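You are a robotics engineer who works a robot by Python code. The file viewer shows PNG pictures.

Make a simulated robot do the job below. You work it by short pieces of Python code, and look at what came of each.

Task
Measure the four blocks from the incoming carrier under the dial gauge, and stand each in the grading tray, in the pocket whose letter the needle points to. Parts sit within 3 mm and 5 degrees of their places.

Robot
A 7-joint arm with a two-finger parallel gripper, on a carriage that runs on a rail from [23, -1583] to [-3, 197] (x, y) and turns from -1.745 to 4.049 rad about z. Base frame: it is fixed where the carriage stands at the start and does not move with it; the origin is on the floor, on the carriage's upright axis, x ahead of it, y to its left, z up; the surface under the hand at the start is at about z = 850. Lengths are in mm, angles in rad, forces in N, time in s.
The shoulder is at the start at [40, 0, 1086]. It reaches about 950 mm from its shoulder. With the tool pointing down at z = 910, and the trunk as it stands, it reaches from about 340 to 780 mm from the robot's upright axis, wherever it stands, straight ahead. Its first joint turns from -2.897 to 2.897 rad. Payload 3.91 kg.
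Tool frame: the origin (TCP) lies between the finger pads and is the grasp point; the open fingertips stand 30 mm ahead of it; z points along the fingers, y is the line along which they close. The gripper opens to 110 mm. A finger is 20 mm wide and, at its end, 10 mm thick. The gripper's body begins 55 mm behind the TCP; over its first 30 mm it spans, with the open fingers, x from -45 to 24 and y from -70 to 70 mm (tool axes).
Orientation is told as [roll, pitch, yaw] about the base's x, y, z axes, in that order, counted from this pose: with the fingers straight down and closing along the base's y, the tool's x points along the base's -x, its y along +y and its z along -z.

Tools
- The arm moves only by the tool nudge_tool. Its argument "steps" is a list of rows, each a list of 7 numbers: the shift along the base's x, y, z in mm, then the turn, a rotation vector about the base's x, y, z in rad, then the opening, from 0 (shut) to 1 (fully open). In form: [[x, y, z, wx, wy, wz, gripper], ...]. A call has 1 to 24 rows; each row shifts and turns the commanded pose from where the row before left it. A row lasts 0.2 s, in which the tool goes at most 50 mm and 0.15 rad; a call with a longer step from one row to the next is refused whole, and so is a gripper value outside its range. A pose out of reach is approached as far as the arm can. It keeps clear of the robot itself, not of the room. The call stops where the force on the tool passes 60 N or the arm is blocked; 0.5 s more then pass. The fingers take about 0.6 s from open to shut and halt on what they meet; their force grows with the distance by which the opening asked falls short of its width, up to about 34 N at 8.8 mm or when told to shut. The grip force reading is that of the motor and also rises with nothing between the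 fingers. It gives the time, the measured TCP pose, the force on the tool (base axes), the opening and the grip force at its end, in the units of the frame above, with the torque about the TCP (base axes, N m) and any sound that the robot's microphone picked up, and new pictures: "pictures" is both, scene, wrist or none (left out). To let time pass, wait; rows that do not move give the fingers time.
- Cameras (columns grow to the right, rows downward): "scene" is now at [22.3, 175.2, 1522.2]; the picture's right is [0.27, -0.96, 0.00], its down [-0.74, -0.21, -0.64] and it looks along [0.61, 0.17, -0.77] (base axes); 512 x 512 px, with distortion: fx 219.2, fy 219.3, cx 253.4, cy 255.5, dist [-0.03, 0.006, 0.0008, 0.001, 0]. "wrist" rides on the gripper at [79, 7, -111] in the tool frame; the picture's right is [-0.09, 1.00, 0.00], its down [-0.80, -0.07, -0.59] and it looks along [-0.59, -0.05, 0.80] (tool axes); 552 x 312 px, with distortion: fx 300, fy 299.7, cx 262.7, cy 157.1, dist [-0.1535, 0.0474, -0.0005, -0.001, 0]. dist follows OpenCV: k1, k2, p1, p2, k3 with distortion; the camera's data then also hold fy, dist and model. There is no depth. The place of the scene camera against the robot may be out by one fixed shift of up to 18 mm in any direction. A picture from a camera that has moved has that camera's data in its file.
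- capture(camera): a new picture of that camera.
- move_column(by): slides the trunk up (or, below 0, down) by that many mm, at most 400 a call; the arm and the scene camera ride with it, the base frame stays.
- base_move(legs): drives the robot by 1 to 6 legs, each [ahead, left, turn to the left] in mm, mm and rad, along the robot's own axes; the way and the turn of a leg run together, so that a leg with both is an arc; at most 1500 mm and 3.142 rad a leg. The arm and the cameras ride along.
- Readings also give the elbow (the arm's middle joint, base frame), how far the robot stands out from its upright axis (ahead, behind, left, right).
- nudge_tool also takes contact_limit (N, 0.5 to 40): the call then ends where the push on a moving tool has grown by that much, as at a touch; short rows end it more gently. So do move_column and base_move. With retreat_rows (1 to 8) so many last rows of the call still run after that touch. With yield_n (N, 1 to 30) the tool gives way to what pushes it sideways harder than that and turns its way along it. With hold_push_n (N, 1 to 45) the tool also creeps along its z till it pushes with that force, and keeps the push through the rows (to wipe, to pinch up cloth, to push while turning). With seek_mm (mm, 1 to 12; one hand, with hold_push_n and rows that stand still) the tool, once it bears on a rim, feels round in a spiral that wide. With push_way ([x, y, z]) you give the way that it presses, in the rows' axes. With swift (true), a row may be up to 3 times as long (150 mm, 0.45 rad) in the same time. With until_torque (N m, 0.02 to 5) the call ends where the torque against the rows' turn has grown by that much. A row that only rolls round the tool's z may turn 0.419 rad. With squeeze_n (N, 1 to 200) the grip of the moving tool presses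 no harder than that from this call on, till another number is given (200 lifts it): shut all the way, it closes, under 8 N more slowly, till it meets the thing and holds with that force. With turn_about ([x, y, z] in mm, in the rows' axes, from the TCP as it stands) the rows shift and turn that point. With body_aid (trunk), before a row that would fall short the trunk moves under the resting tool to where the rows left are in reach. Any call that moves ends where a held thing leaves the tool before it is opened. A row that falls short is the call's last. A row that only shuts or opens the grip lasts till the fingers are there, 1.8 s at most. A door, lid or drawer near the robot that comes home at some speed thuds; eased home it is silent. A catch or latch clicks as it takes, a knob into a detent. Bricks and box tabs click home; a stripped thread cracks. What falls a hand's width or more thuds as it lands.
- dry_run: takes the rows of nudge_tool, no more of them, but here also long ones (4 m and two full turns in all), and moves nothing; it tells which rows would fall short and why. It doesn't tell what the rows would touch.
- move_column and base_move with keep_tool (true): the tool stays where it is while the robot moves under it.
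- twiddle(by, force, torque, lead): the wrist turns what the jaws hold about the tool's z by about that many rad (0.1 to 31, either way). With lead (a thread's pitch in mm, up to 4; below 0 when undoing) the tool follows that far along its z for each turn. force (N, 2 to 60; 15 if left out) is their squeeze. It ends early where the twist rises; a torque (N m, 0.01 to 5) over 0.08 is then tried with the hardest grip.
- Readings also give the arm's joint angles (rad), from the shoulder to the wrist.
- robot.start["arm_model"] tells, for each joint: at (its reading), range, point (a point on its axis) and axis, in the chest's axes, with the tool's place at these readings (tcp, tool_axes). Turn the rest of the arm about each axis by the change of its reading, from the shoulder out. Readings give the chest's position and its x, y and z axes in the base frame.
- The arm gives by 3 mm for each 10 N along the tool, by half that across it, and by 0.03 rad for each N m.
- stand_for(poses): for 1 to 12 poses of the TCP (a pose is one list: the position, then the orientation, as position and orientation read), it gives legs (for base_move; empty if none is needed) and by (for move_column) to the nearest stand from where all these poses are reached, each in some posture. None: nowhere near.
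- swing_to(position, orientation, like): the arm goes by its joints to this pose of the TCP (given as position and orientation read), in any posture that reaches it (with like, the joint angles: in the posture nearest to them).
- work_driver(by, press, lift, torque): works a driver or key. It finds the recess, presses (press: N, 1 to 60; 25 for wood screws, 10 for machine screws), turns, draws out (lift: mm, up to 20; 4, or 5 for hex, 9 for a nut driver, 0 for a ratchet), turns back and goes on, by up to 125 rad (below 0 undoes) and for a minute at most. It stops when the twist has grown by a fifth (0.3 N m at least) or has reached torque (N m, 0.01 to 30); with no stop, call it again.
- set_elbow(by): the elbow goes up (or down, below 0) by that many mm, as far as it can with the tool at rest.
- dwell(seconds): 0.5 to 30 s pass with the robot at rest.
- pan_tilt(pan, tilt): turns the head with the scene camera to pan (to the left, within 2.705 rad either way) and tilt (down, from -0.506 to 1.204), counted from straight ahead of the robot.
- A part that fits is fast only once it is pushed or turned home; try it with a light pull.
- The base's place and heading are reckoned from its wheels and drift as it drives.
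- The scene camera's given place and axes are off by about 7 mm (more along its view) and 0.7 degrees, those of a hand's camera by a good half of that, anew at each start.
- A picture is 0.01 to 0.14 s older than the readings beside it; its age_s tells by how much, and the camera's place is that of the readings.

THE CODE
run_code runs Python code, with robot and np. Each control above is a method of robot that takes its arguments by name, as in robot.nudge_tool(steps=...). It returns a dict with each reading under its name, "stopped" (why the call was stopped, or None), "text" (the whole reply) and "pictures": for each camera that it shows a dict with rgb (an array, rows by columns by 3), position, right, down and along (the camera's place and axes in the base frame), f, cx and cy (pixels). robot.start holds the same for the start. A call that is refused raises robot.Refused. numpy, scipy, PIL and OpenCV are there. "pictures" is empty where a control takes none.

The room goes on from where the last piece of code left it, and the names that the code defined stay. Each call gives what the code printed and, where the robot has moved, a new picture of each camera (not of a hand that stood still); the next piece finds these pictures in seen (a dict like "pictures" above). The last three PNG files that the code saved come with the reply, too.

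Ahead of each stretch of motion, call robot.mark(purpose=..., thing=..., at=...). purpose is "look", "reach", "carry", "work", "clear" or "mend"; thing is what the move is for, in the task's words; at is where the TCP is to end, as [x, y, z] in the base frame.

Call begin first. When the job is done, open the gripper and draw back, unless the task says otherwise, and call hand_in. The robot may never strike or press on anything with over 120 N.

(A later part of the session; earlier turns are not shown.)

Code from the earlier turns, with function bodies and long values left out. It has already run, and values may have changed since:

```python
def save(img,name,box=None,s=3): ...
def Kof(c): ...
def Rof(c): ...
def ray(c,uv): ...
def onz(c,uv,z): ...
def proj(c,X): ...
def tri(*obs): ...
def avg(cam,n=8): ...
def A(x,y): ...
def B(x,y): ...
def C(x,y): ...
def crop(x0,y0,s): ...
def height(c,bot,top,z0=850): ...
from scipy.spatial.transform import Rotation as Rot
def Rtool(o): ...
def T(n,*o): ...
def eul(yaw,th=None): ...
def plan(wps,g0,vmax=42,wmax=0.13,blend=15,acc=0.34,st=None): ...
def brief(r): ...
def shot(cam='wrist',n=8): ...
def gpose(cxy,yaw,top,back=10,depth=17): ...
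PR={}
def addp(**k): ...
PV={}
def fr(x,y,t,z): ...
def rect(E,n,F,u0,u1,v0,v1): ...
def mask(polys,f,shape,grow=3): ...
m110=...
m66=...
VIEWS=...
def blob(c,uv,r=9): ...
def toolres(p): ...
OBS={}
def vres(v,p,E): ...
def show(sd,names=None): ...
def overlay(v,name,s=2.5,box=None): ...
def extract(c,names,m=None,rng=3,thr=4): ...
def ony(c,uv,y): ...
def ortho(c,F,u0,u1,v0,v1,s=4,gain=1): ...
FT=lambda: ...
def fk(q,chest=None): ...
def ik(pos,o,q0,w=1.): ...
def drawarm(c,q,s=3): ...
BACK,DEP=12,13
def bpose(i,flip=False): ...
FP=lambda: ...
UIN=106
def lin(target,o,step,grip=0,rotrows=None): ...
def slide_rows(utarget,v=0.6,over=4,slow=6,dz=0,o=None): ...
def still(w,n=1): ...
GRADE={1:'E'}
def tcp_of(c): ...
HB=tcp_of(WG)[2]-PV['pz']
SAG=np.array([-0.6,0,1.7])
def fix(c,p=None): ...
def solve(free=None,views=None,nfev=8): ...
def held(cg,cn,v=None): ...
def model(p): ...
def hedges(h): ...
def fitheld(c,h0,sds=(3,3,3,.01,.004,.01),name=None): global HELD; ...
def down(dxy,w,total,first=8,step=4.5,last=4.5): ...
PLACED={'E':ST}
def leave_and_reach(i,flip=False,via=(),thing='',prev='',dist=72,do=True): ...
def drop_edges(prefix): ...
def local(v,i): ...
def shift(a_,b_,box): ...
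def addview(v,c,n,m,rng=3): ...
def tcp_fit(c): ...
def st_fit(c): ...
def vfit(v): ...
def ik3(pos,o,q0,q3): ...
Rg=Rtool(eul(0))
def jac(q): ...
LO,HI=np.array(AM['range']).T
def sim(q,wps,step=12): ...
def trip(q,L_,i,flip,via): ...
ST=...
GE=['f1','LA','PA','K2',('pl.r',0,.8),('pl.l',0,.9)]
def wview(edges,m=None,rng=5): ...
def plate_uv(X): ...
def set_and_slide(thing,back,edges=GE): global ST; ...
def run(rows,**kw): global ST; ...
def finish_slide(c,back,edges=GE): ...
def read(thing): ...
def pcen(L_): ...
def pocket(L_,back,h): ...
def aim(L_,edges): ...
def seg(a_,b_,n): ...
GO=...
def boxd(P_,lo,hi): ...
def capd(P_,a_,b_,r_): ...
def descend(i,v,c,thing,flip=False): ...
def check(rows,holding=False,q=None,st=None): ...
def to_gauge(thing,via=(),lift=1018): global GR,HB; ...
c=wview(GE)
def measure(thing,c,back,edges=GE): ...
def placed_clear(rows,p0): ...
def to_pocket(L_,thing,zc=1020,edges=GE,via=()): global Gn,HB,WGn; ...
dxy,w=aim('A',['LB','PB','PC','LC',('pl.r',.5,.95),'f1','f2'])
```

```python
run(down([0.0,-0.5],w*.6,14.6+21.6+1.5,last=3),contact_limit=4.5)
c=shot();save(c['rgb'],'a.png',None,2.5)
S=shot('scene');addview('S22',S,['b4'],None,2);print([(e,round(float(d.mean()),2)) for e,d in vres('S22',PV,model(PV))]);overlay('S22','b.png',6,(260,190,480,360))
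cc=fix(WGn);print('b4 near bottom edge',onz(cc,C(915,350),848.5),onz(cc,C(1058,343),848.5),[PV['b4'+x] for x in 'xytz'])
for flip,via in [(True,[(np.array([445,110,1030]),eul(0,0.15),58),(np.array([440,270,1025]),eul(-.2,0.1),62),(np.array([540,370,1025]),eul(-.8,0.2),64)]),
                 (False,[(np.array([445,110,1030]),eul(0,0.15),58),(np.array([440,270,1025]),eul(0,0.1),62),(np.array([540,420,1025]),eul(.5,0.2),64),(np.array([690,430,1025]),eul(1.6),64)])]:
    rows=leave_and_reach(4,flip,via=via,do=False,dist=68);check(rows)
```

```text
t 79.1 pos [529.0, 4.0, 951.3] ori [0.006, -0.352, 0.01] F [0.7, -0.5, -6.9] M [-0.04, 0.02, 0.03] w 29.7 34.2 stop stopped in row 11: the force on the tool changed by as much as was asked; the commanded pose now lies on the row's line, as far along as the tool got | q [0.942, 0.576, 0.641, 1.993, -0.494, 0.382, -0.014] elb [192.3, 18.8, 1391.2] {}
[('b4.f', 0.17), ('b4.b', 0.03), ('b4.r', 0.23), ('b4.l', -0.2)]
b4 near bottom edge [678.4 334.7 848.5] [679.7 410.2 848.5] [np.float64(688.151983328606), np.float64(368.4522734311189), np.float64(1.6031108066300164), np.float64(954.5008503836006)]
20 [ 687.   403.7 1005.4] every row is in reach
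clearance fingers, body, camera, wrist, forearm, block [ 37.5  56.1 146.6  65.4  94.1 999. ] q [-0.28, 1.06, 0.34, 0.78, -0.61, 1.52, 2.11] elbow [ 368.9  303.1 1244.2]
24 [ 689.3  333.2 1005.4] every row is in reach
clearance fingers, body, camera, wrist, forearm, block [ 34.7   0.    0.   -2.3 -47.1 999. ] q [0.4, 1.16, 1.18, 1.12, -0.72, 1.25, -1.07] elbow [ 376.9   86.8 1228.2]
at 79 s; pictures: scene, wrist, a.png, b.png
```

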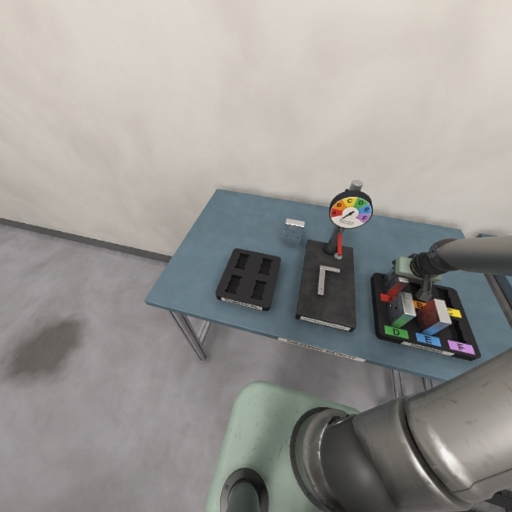

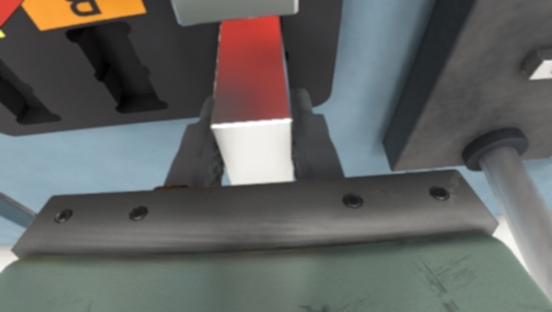

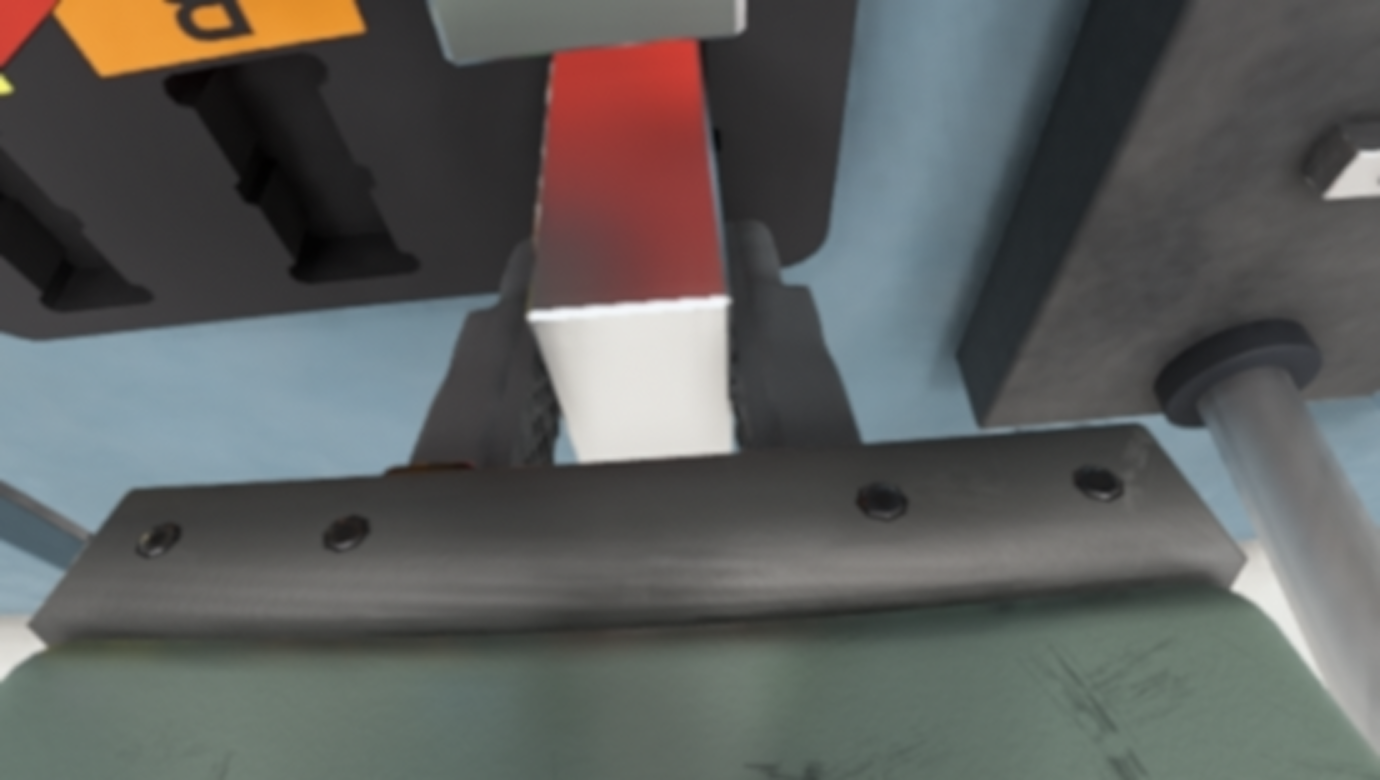

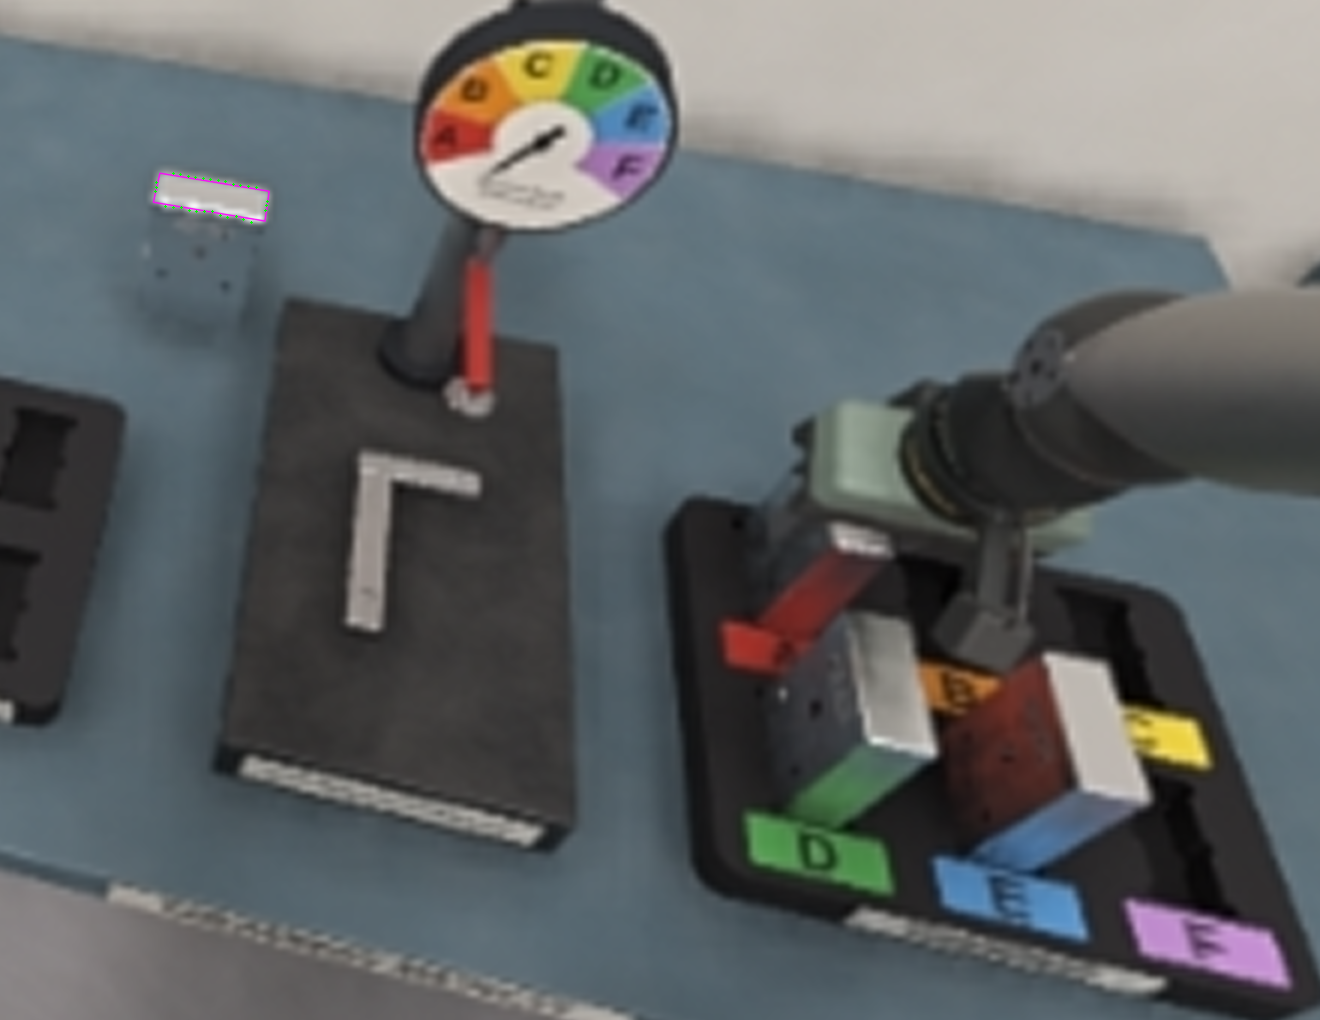

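```python
PLACED['A']=ST
PV.update(b4x=690.5,b4y=370,b4z=953.5,b4t=1.59)
via=[(np.array([445,125,1030]),eul(0,0.15),58),(np.array([445,265,1025]),eul(-.2,0.1),62),(np.array([540,365,1025]),eul(-.8,0.2),64)]
rows=leave_and_reach(4,True,via=via,do=False,dist=70);q,m=check(rows);assert m>25 and q[1]>0
leave_and_reach(4,True,via=via,thing='fourth block',prev='third block in pocket A',dist=70)
W30=shot();S31=shot('scene')
addview('W30',W30,['b4'],m66,7)
print([(e,round(float(d.mean()),2)) for e,d in vres('W30',PV,model(PV))])
overlay('W30','a.png');save(S31['rgb'],'b.png',(340,220,500,380),6)
```

```text
20 [ 689.8  405.9 1006.3] every row is in reach
clearance fingers, body, camera, wrist, forearm, block [ 35.8  53.3 145.3  61.2  94.1 999. ] q [-0.29, 1.08, 0.33, 0.74, -0.6, 1.54, 2.11] elbow [ 370.7  306.9 1237.4]
20 [ 689.8  405.9 1006.3] every row is in reach
t 79.8 pos [529.1, 4.8, 952.3] ori [0.005, -0.351, 0.015] F [-0.1, -0.3, 0.7] M [0.01, -0.01, -0.02] w 47.8 0.1 stop None | q [0.942, 0.578, 0.641, 1.995, -0.496, 0.38, -0.019] elb [194.0, 18.4, 1388.8] {}
t 84.2 pos [688.9, 404.9, 1006.3] ori [-0.008, -0.346, -1.539] F [0.8, -0.6, -0.9] M [-0.01, 0.03, 0.01] w 64.7 0.1 stop None | q [-0.298, 1.07, 0.311, 0.742, -0.579, 1.532, 2.093] elb [367.8, 307.0, 1239.8] {}
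[('b4.f', -1.18), ('b4.b', -2.31), ('b4.r', 0.94), ('b4.l', 0.73)]
at 84 s; pictures: scene, wrist, a.png, b.png
```

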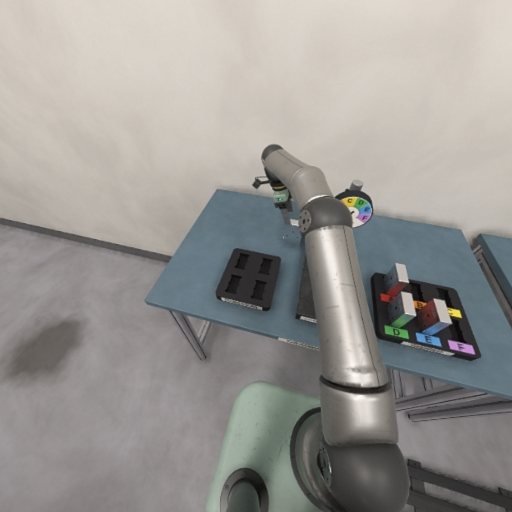

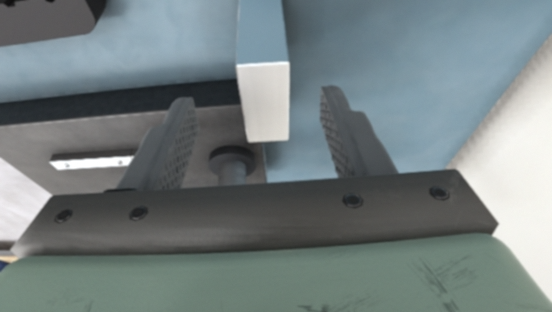

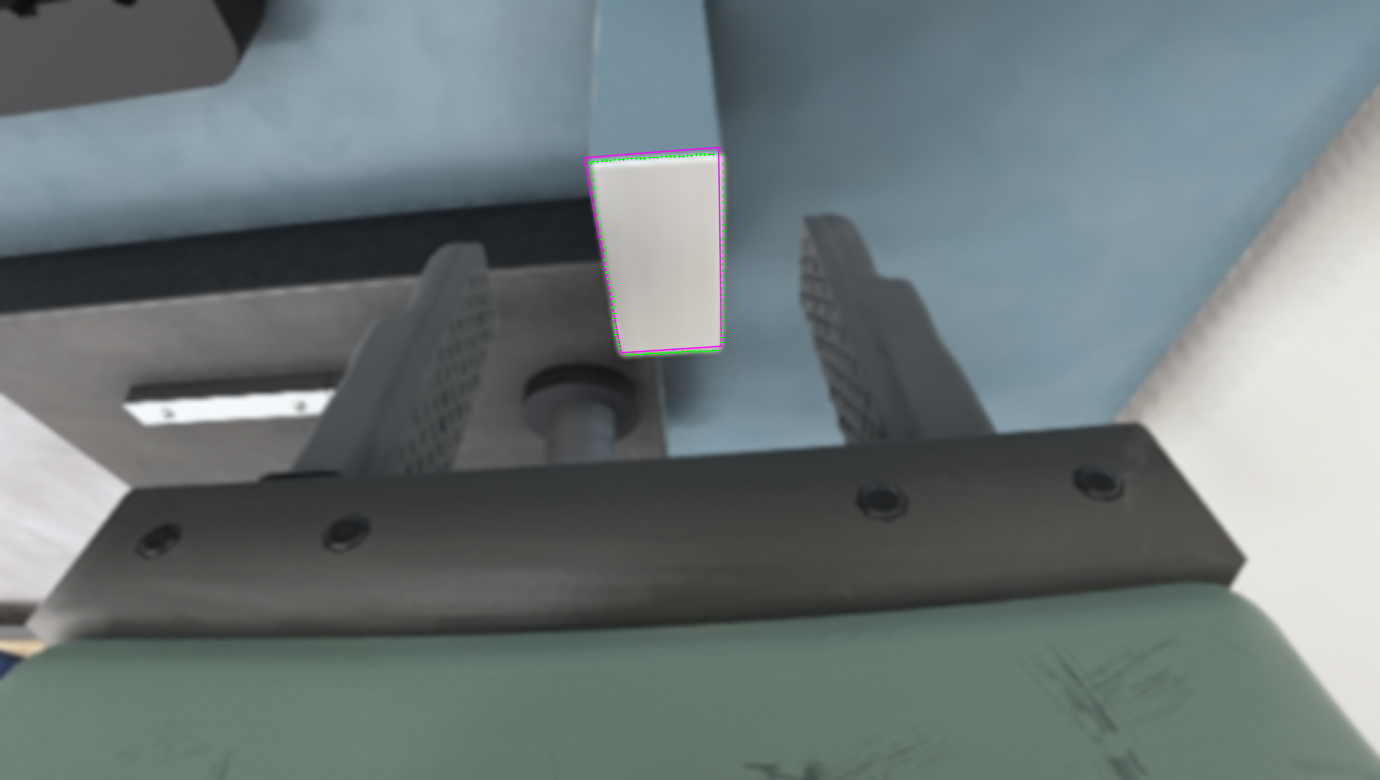

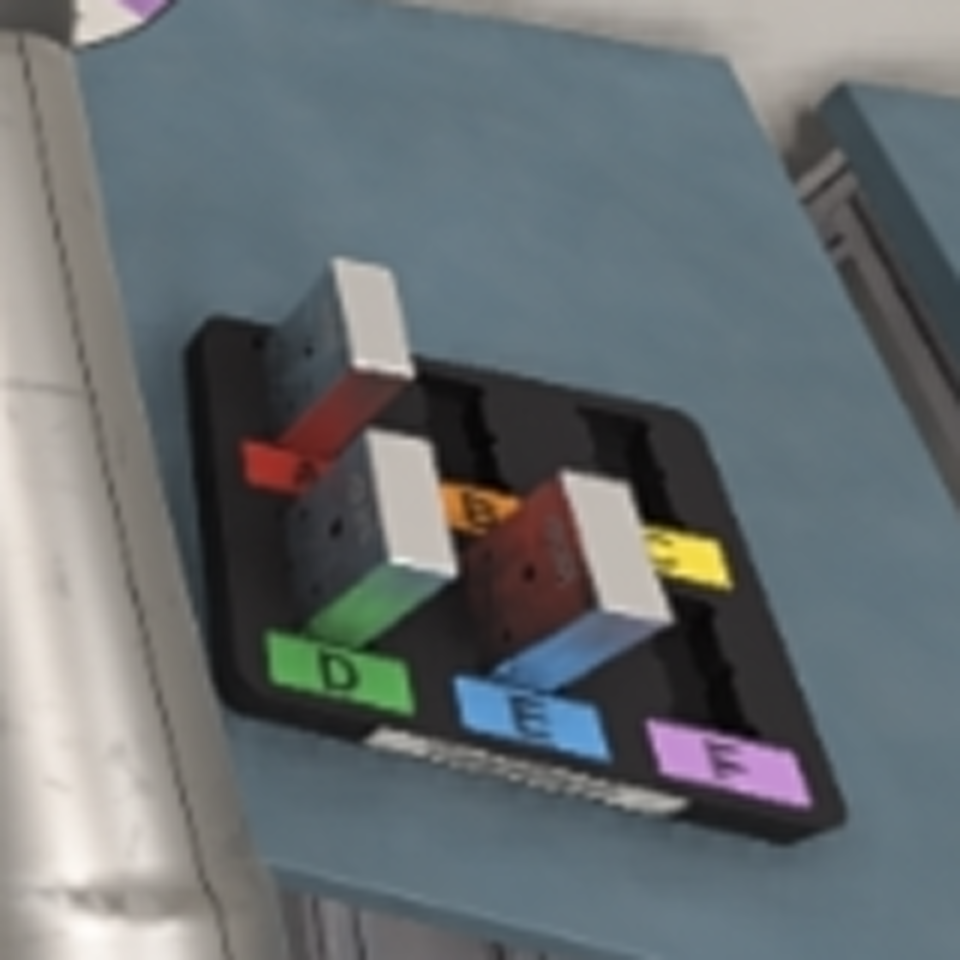

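```python
W31=descend(4,'W30',W30,'fourth block',flip=True)
```

```text
b4x 691.0±0.1; b4y 368.5±0.3; b4t 1.5713±0.0031; b4z 953.5±0.3
[691.  380.5 942. ]
clearance fingers, body, camera, wrist, forearm, block [127.1 101.  208.9 118.9  61.5 999. ] q [-0.26, 1.11, 0.29, 0.84, -0.59, 1.4, 2.14] elbow [ 378.4  295.3 1224.4]
t 85.4 pos [692.3, 382.7, 942.5] ori [0.005, -0.353, -1.576] F [-0.1, 0.6, -0.3] M [-0.04, 0.02, -0.04] w 49.5 0.1 stop None | q [-0.271, 1.105, 0.278, 0.848, -0.579, 1.393, 2.15] elb [378.9, 297.7, 1225.5] {}
at 85 s; pictures: scene, wrist, a.png
```

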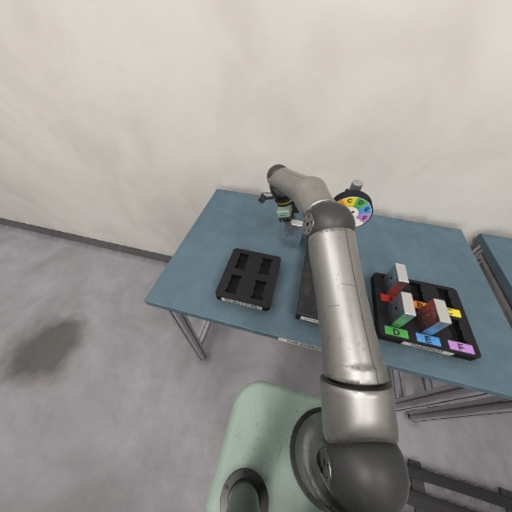

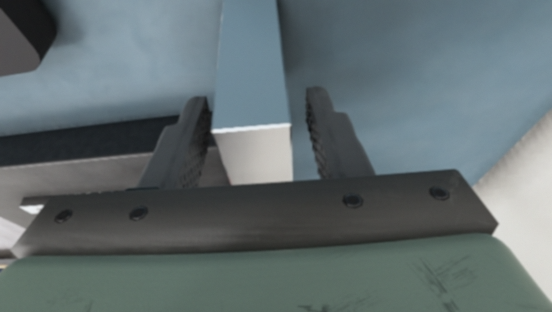

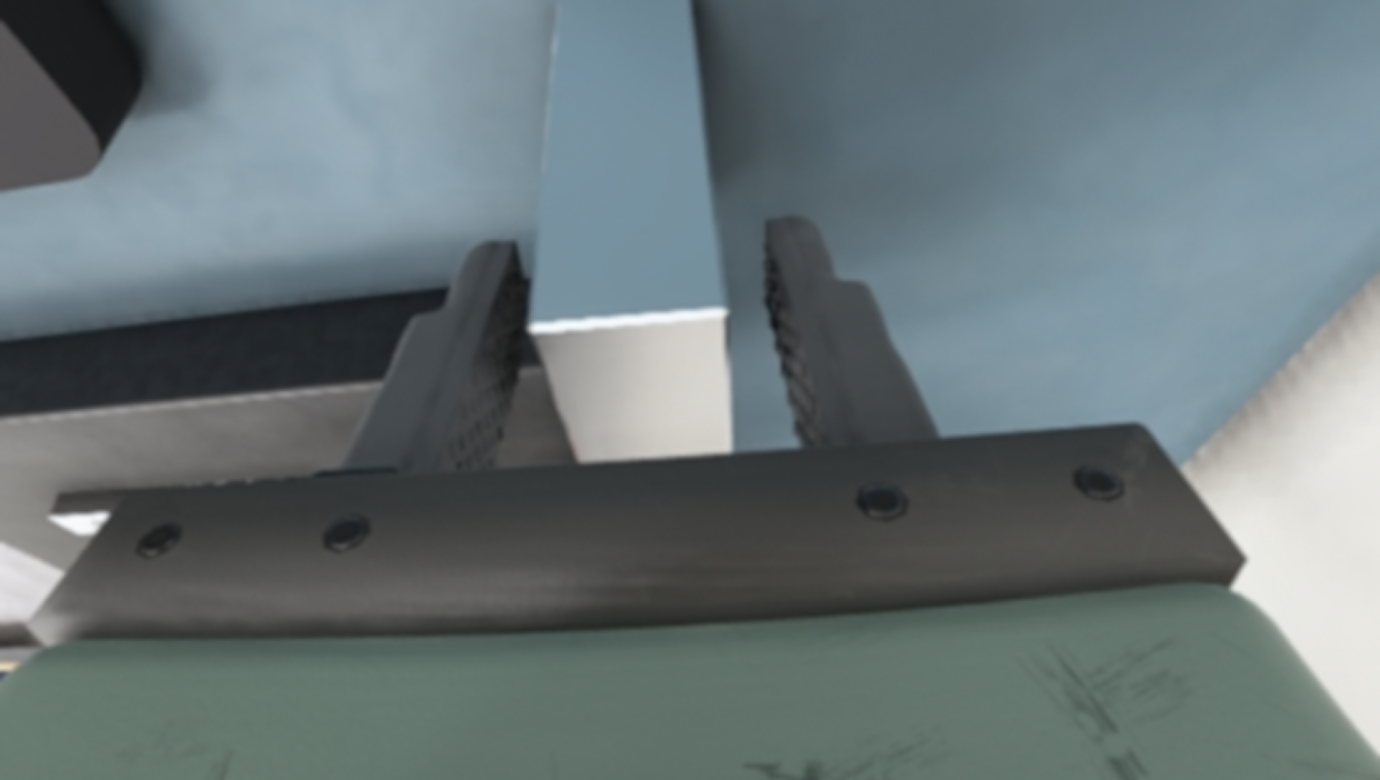

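```python
to_gauge('fourth block',via=[(np.array([530,360,1020]),eul(-.8),0),(np.array([436,275,1022]),eul(-.17),0)],lift=1005)
GE2=['f1','LA.l','K2',('pl.r',0,.8),('pl.l',0,.9)]
c=wview(GE2);overlay(c['id'],'a.png');print(plate_uv(tcp_fit(c)),HB)
```

```text
t 86.0 pos [691.8, 383.2, 942.8] ori [0.005, -0.353, -1.576] F [0.8, 0.6, -0.3] M [-0.17, -0.03, 0.04] w 30.0 34.2 stop None | q [-0.257, 1.112, 0.312, 0.843, -0.611, 1.401, 2.161] elb [379.1, 297.8, 1225.0] {'mean force': [0.04, -0.69, 0.4]}
16 [442.5 209.  991. ] every row is in reach
clearance fingers, body, camera, wrist, forearm, block [ 45.   49.9 141.   62.9  63.7   8.6] q [0.53, 0.2, 0.62, 2.38, -0.48, 0.28, 0.49] elbow [ 138.5  159.1 1456.1]
t 89.7 pos [440.9, 208.8, 990.8] ori [0.003, -0.352, 0.011] F [-0.4, -0.9, -5.5] M [0.01, 0.08, -0.01] w 30.0 33.9 stop None | q [0.541, 0.197, 0.628, 2.375, -0.482, 0.284, 0.489] elb [137.1, 157.9, 1457.0] {}
W112 [-0.8 -0.5 -1.2] 11 [] tcp [441.2 209.  990.5]
[ 92.2  -3.5 102.7] 94.5
at 90 s; pictures: scene, wrist, a.png
```

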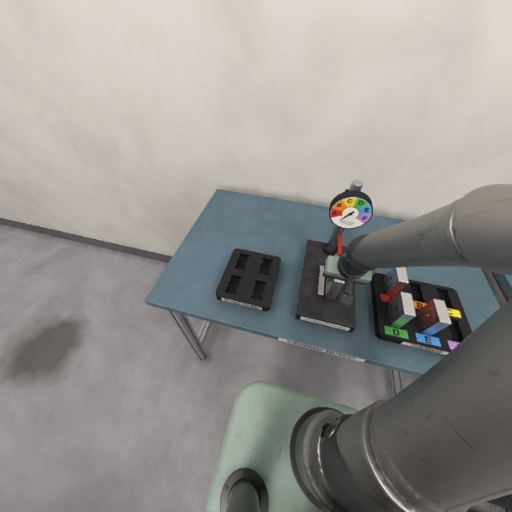

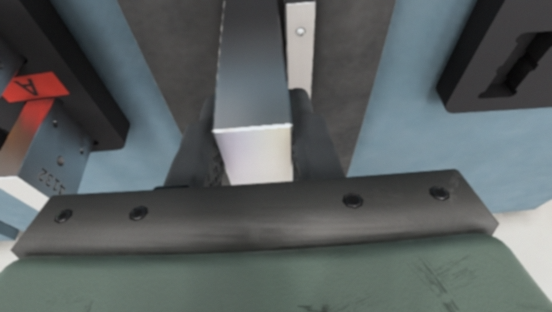

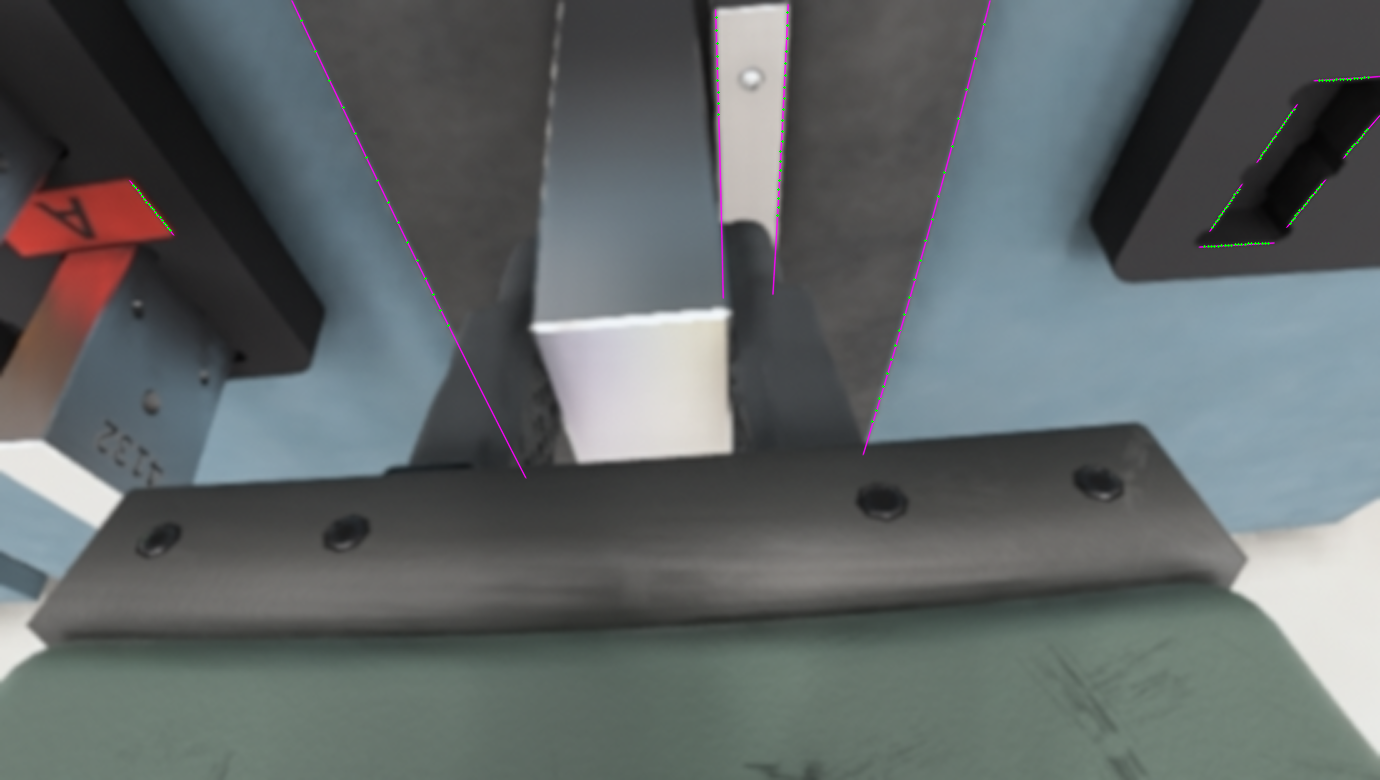

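```python
Wr4,Sr4=measure('fourth block',c,14,GE2)
```

```text
t 91.7 pos [443.1, 208.9, 982.5] ori [0.002, -0.349, 0.013] F [-0.3, -0.8, -5.9] M [-0.01, 0.11, 0.01] w 30.0 34.4 stop stopped in row 8: the force on the tool changed by as much as was asked; the commanded pose now lies on the row's line, as far along as the tool got | q [0.496, 0.216, 0.583, 2.377, -0.534, 0.265, 0.539] elb [146.8, 159.0, 1454.3] {}
W113 [-0.8 -0.6 -0.5] 12 [] tcp [442.2 209.5 982.4]
on plate [93.1 -2.9 94.6] 94.5
t 93.8 pos [480.5, 213.1, 982.5] ori [-0.004, -0.361, 0.015] F [-0.3, -0.8, -6.6] M [0.02, 0.18, 0.03] w 30.0 34.1 stop None | q [0.424, 0.291, 0.531, 2.271, -0.586, 0.302, 0.581] elb [171.0, 149.7, 1446.3] {}
t 95.9 pos [487.2, 212.0, 983.0] ori [-0.003, -0.353, 0.014] F [-0.7, 0.2, -7.8] M [-0.04, 0.22, 0.01] w 30.0 34.5 stop stopped in row 7: the force on the tool changed by as much as was asked; the commanded pose now lies on the row's line, as far along as the tool got | q [0.429, 0.307, 0.536, 2.248, -0.576, 0.323, 0.565] elb [178.2, 150.8, 1441.8] {}
W114 [-0.3 -0.5 -0.2] 7 [] tcp [486.2 212.1 982.9]
at stop [137.2  -1.   95.1] expected u 135.68634683919385
t 97.7 pos [485.0, 211.2, 985.2] ori [0.001, -0.358, 0.014] F [-0.2, 0.5, -0.2] M [-0.01, 0.01, 0.01] w 40.0 0.1 stop None | q [0.429, 0.304, 0.534, 2.253, -0.578, 0.311, 0.569] elb [176.0, 149.8, 1442.0] {'mean force': [-0.18, 0.05, -0.8]}
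at 98 s; pictures: scene, wrist, a.png, b.png
```

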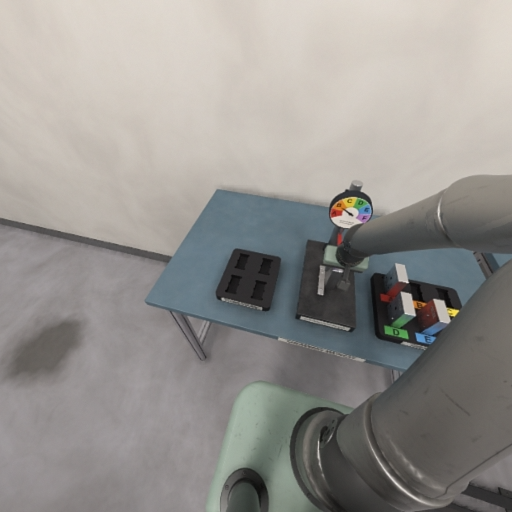

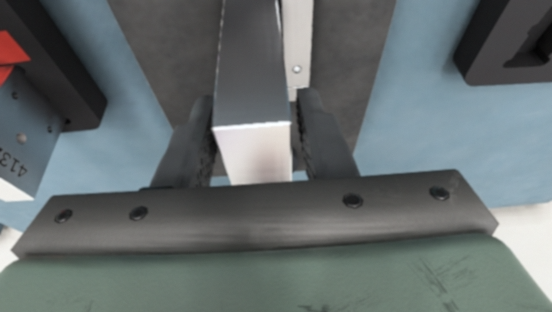

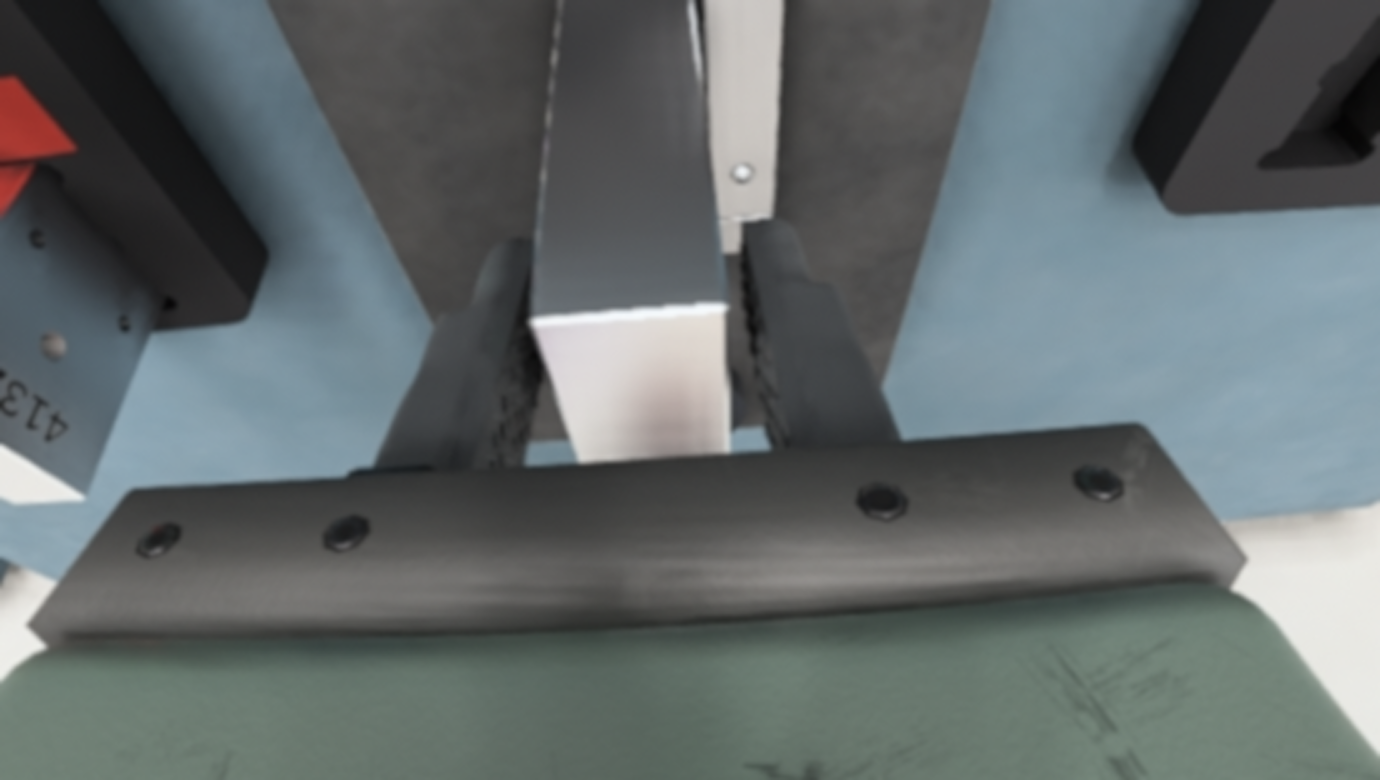

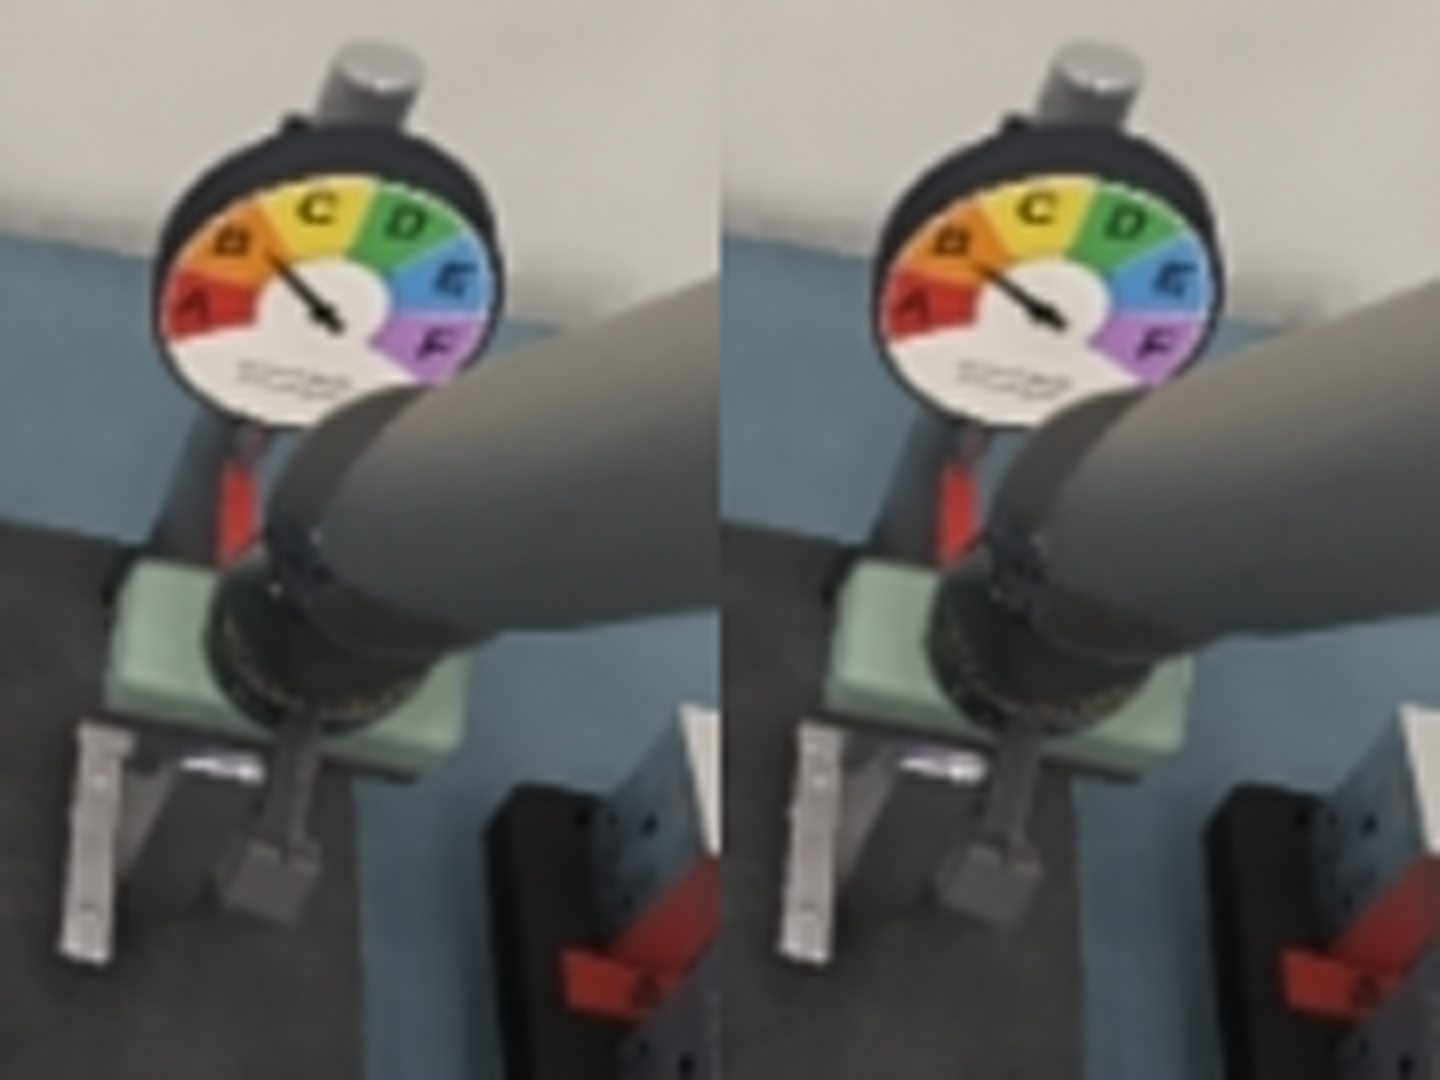

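```python
GRADE[4]='B'
to_pocket('B','fourth block',zc=1088,edges=GE2+[('LA.b',.6,1)],via=[(462,90,1090)])
dxy,w=aim('B',['PC','LC','LA.b',('pl.r',.7,.95)])
print('stop ref',plate_uv(tcp_fit(WGn)),[(e,round(float(d.mean()),2)) for e,d in vres(WGn['id'],PV,model(PV))])
```

```text
t 98.2 pos [485.0, 211.1, 985.2] ori [0.001, -0.358, 0.014] F [-0.4, -0.1, 0.4] M [-0.02, -0.1, 0.01] w 29.7 34.3 stop None | q [0.429, 0.304, 0.534, 2.253, -0.578, 0.311, 0.569] elb [176.0, 149.8, 1442.0] {'mean force': [-0.2, -0.37, -0.03]}
W115 [-0.2 -0.3  0.3] 8 [] tcp [485.4 212.4 983.5]
HB 95.67654066187947 back 13.278545800953092
16 every row is in reach
[[ 475.7  211.6  983.9]
 [ 456.2  210.   984.8]
 [ 434.5  199.1  996.7]
 [ 433.   172.  1023.4]
 [ 443.4  142.6 1047.2]
 [ 453.7  113.3 1071.1]
 [ 465.2   81.6 1089.6]
 [ 479.1   44.9 1089.5]
 [ 493.     8.3 1089.1]
 [ 506.9  -28.4 1088.7]
 [ 520.9  -65.  1088.2]
 [ 529.   -86.6 1066.9]
 [ 529.   -86.6 1035.5]
 [ 529.   -86.6 1012. ]
 [ 529.   -86.6  996.3]
 [ 529.   -86.6  988.5]]
clearance fingers, body, camera, wrist, forearm, block [ 45.5  67.  153.9  80.7 160.6  18.4] q [1.04, 0.58, 0.59, 1.82, -0.23, 0.52, -0.41] elbow [ 174.4    0.3 1388.5]
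clear of placed blocks 30.718537812066188
t 101.8 pos [531.4, -84.9, 987.3] ori [-0.002, -0.361, 0.016] F [-0.4, 0.6, -5.9] M [0.0, 0.09, 0.01] w 29.8 33.8 stop None | q [1.012, 0.578, 0.559, 1.824, -0.202, 0.511, -0.429] elb [177.8, 3.3, 1388.7] {}
W116 [-0.1 -1.  -0.4] 6 [] tcp [531.1 -85.5 986.9]
to go [ -2.   -0.8 -11.8] turn [ 2.8  1.3 -1. ] shift [ -1.9  -1.  -11.7]
stop ref [136.4  -0.7  95.7] [('f1.l', -0.08), ('LA.l', 0.06), ('K2.b', -0.08), ('K2.r1', 0.05), ('K2.r2', 0.14), ('pl.r', -0.11), ('pl.l', 0.08), ('LA.b', 0.03)]
at 102 s; pictures: scene, wrist, a.png
```

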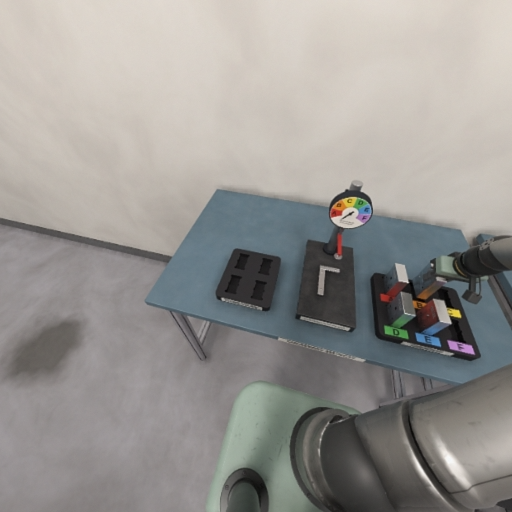

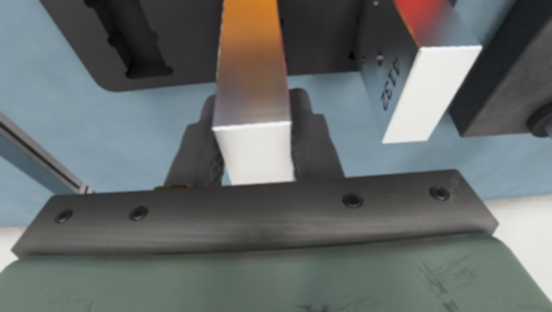

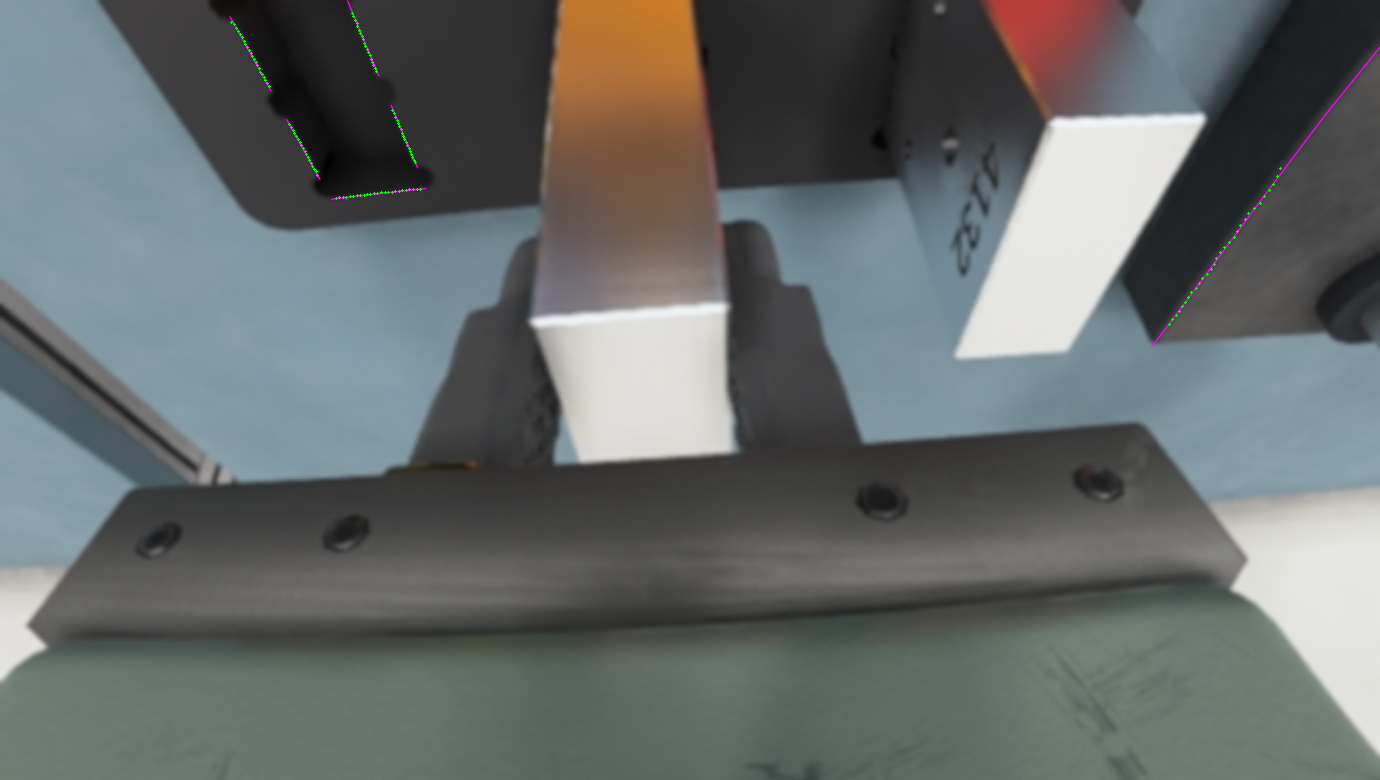

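```python
run(down([-1.9,-0.8],w*.6,11.8+21.6+1.5,first=6,last=3),contact_limit=4.5)
c=wview(['PC','LC',('pl.r',.85,.95)]);overlay(c['id'],'a.png');print('offset',held(WGn,c)[0]-pcen('B'))
```

```text
t 104.8 pos [528.3, -85.5, 954.3] ori [-0.002, -0.361, 0.018] F [-0.1, 0.5, -4.7] M [0.0, 0.05, 0.02] w 29.8 34.0 stop stopped in row 12: the force on the tool changed by as much as was asked; the commanded pose now lies on the row's line, as far along as the tool got | q [0.991, 0.627, 0.522, 1.848, -0.225, 0.438, -0.426] elb [191.7, -6.1, 1378.4] {}
W117 [-0.7  0.7  0.2] 9 [('PC.b', 0.6), ('LC.l', -0.83), ('pl.r', 0.94)] tcp [526.7 -86.3 955. ]
offset [ -2.1   0.6 -20. ]
at 105 s; pictures: scene, wrist, a.png
```

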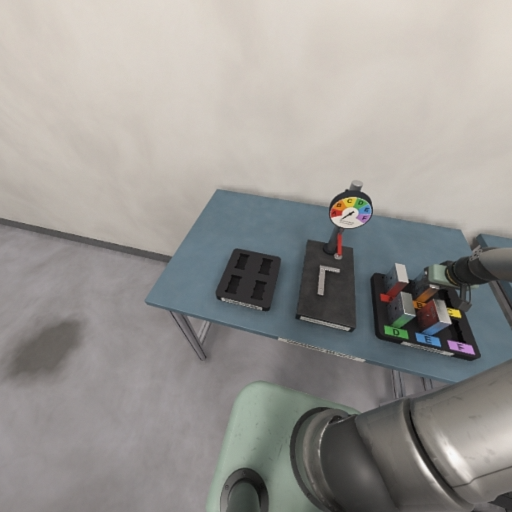

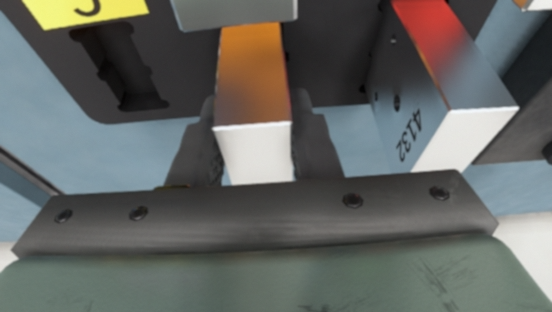

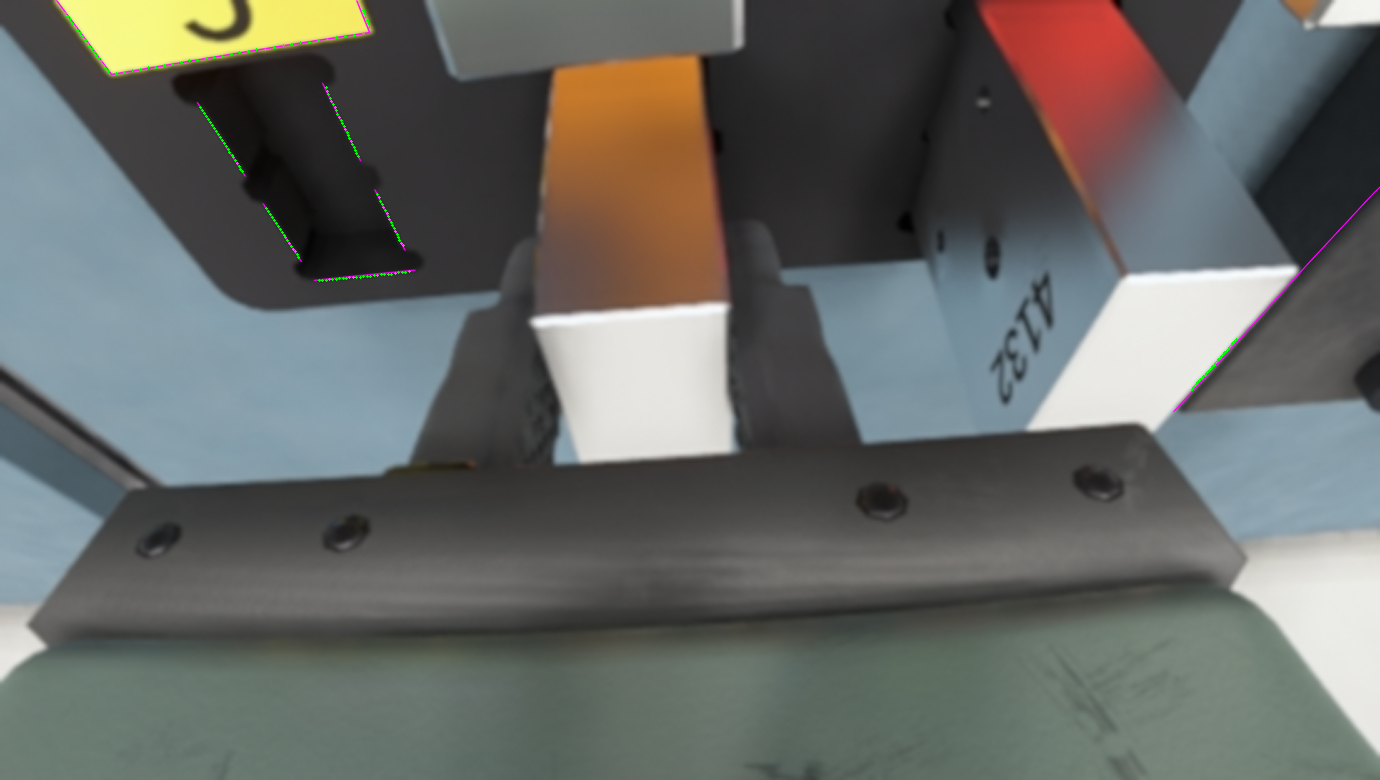

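```python
PLACED['B']=ST
p0=np.array(ST['position']);end=np.array([410,-50,1125.])
robot.mark(purpose="clear",thing="fourth block in pocket B",at=end.tolist())
rows=[[0.3,0,-1.,0,0,0,48/110],[0.3,0,-.5,0,0,0,48/110]]+plan([(p0+[-10,0,90],ST['orientation'],56),(end,eul(.015,.12),110)],48,blend=14)
print(robot.dry_run(steps=rows)['text']);run(rows+still(110))
WF=shot();SF=shot('scene')
for i,L_ in GRADE.items():
    drop_edges(f'b{i}');c_=pcen(L_)
    for k,v,s in zip('xytz',[c_[0],c_[1],PV['tth'],962],[20,20,.2,5]): PV[f'b{i}{k}']=v;PR[f'b{i}{k}']=(v,s)
addview('WF',WF,['b1','b2','b3','b4','LD','LE','LF','LC','PF','PC'],m110,4)
free=[n for n in PR if n.startswith('WF_')]+[f'b{i}{k}' for i in GRADE for k in 'xytz']
sd,_=solve(free,['WF']);OBS['WF']=extract(WF,VIEWS['WF'][1],m110,2,thr=2.5);sd,_=solve(free,['WF'])
for i,L_ in GRADE.items(): print(L_,'off',np.array([PV[f'b{i}x'],PV[f'b{i}y']])-pcen(L_)[:2],'top %.1f'%PV[f'b{i}z'],'yaw off deg %.1f'%np.degrees(PV[f'b{i}t']-PV['tth']))
overlay('WF','a.png');save(SF['rgb'],'b.png',(200,170,500,380),4)
```

```text
every row is in reach
t 107.3 pos [410.6, -52.5, 1121.1] ori [-0.001, -0.12, 0.012] F [0.4, -0.7, 0.6] M [0.02, 0.01, -0.03] w 109.9 0.0 stop None | q [1.175, 0.164, 0.623, 1.92, -0.04, 0.986, -0.555] elb [93.1, 115.4, 1458.7] {}
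E off [-0.2  0.1] top 963.3 yaw off deg 0.1
D off [1.8 1.5] top 959.6 yaw off deg -0.3
A off [-2.1 -0.9] top 962.4 yaw off deg -0.0
B off [-1.9 -1.1] top 963.0 yaw off deg 0.1
at 107 s; pictures: scene, wrist, a.png, b.png
```

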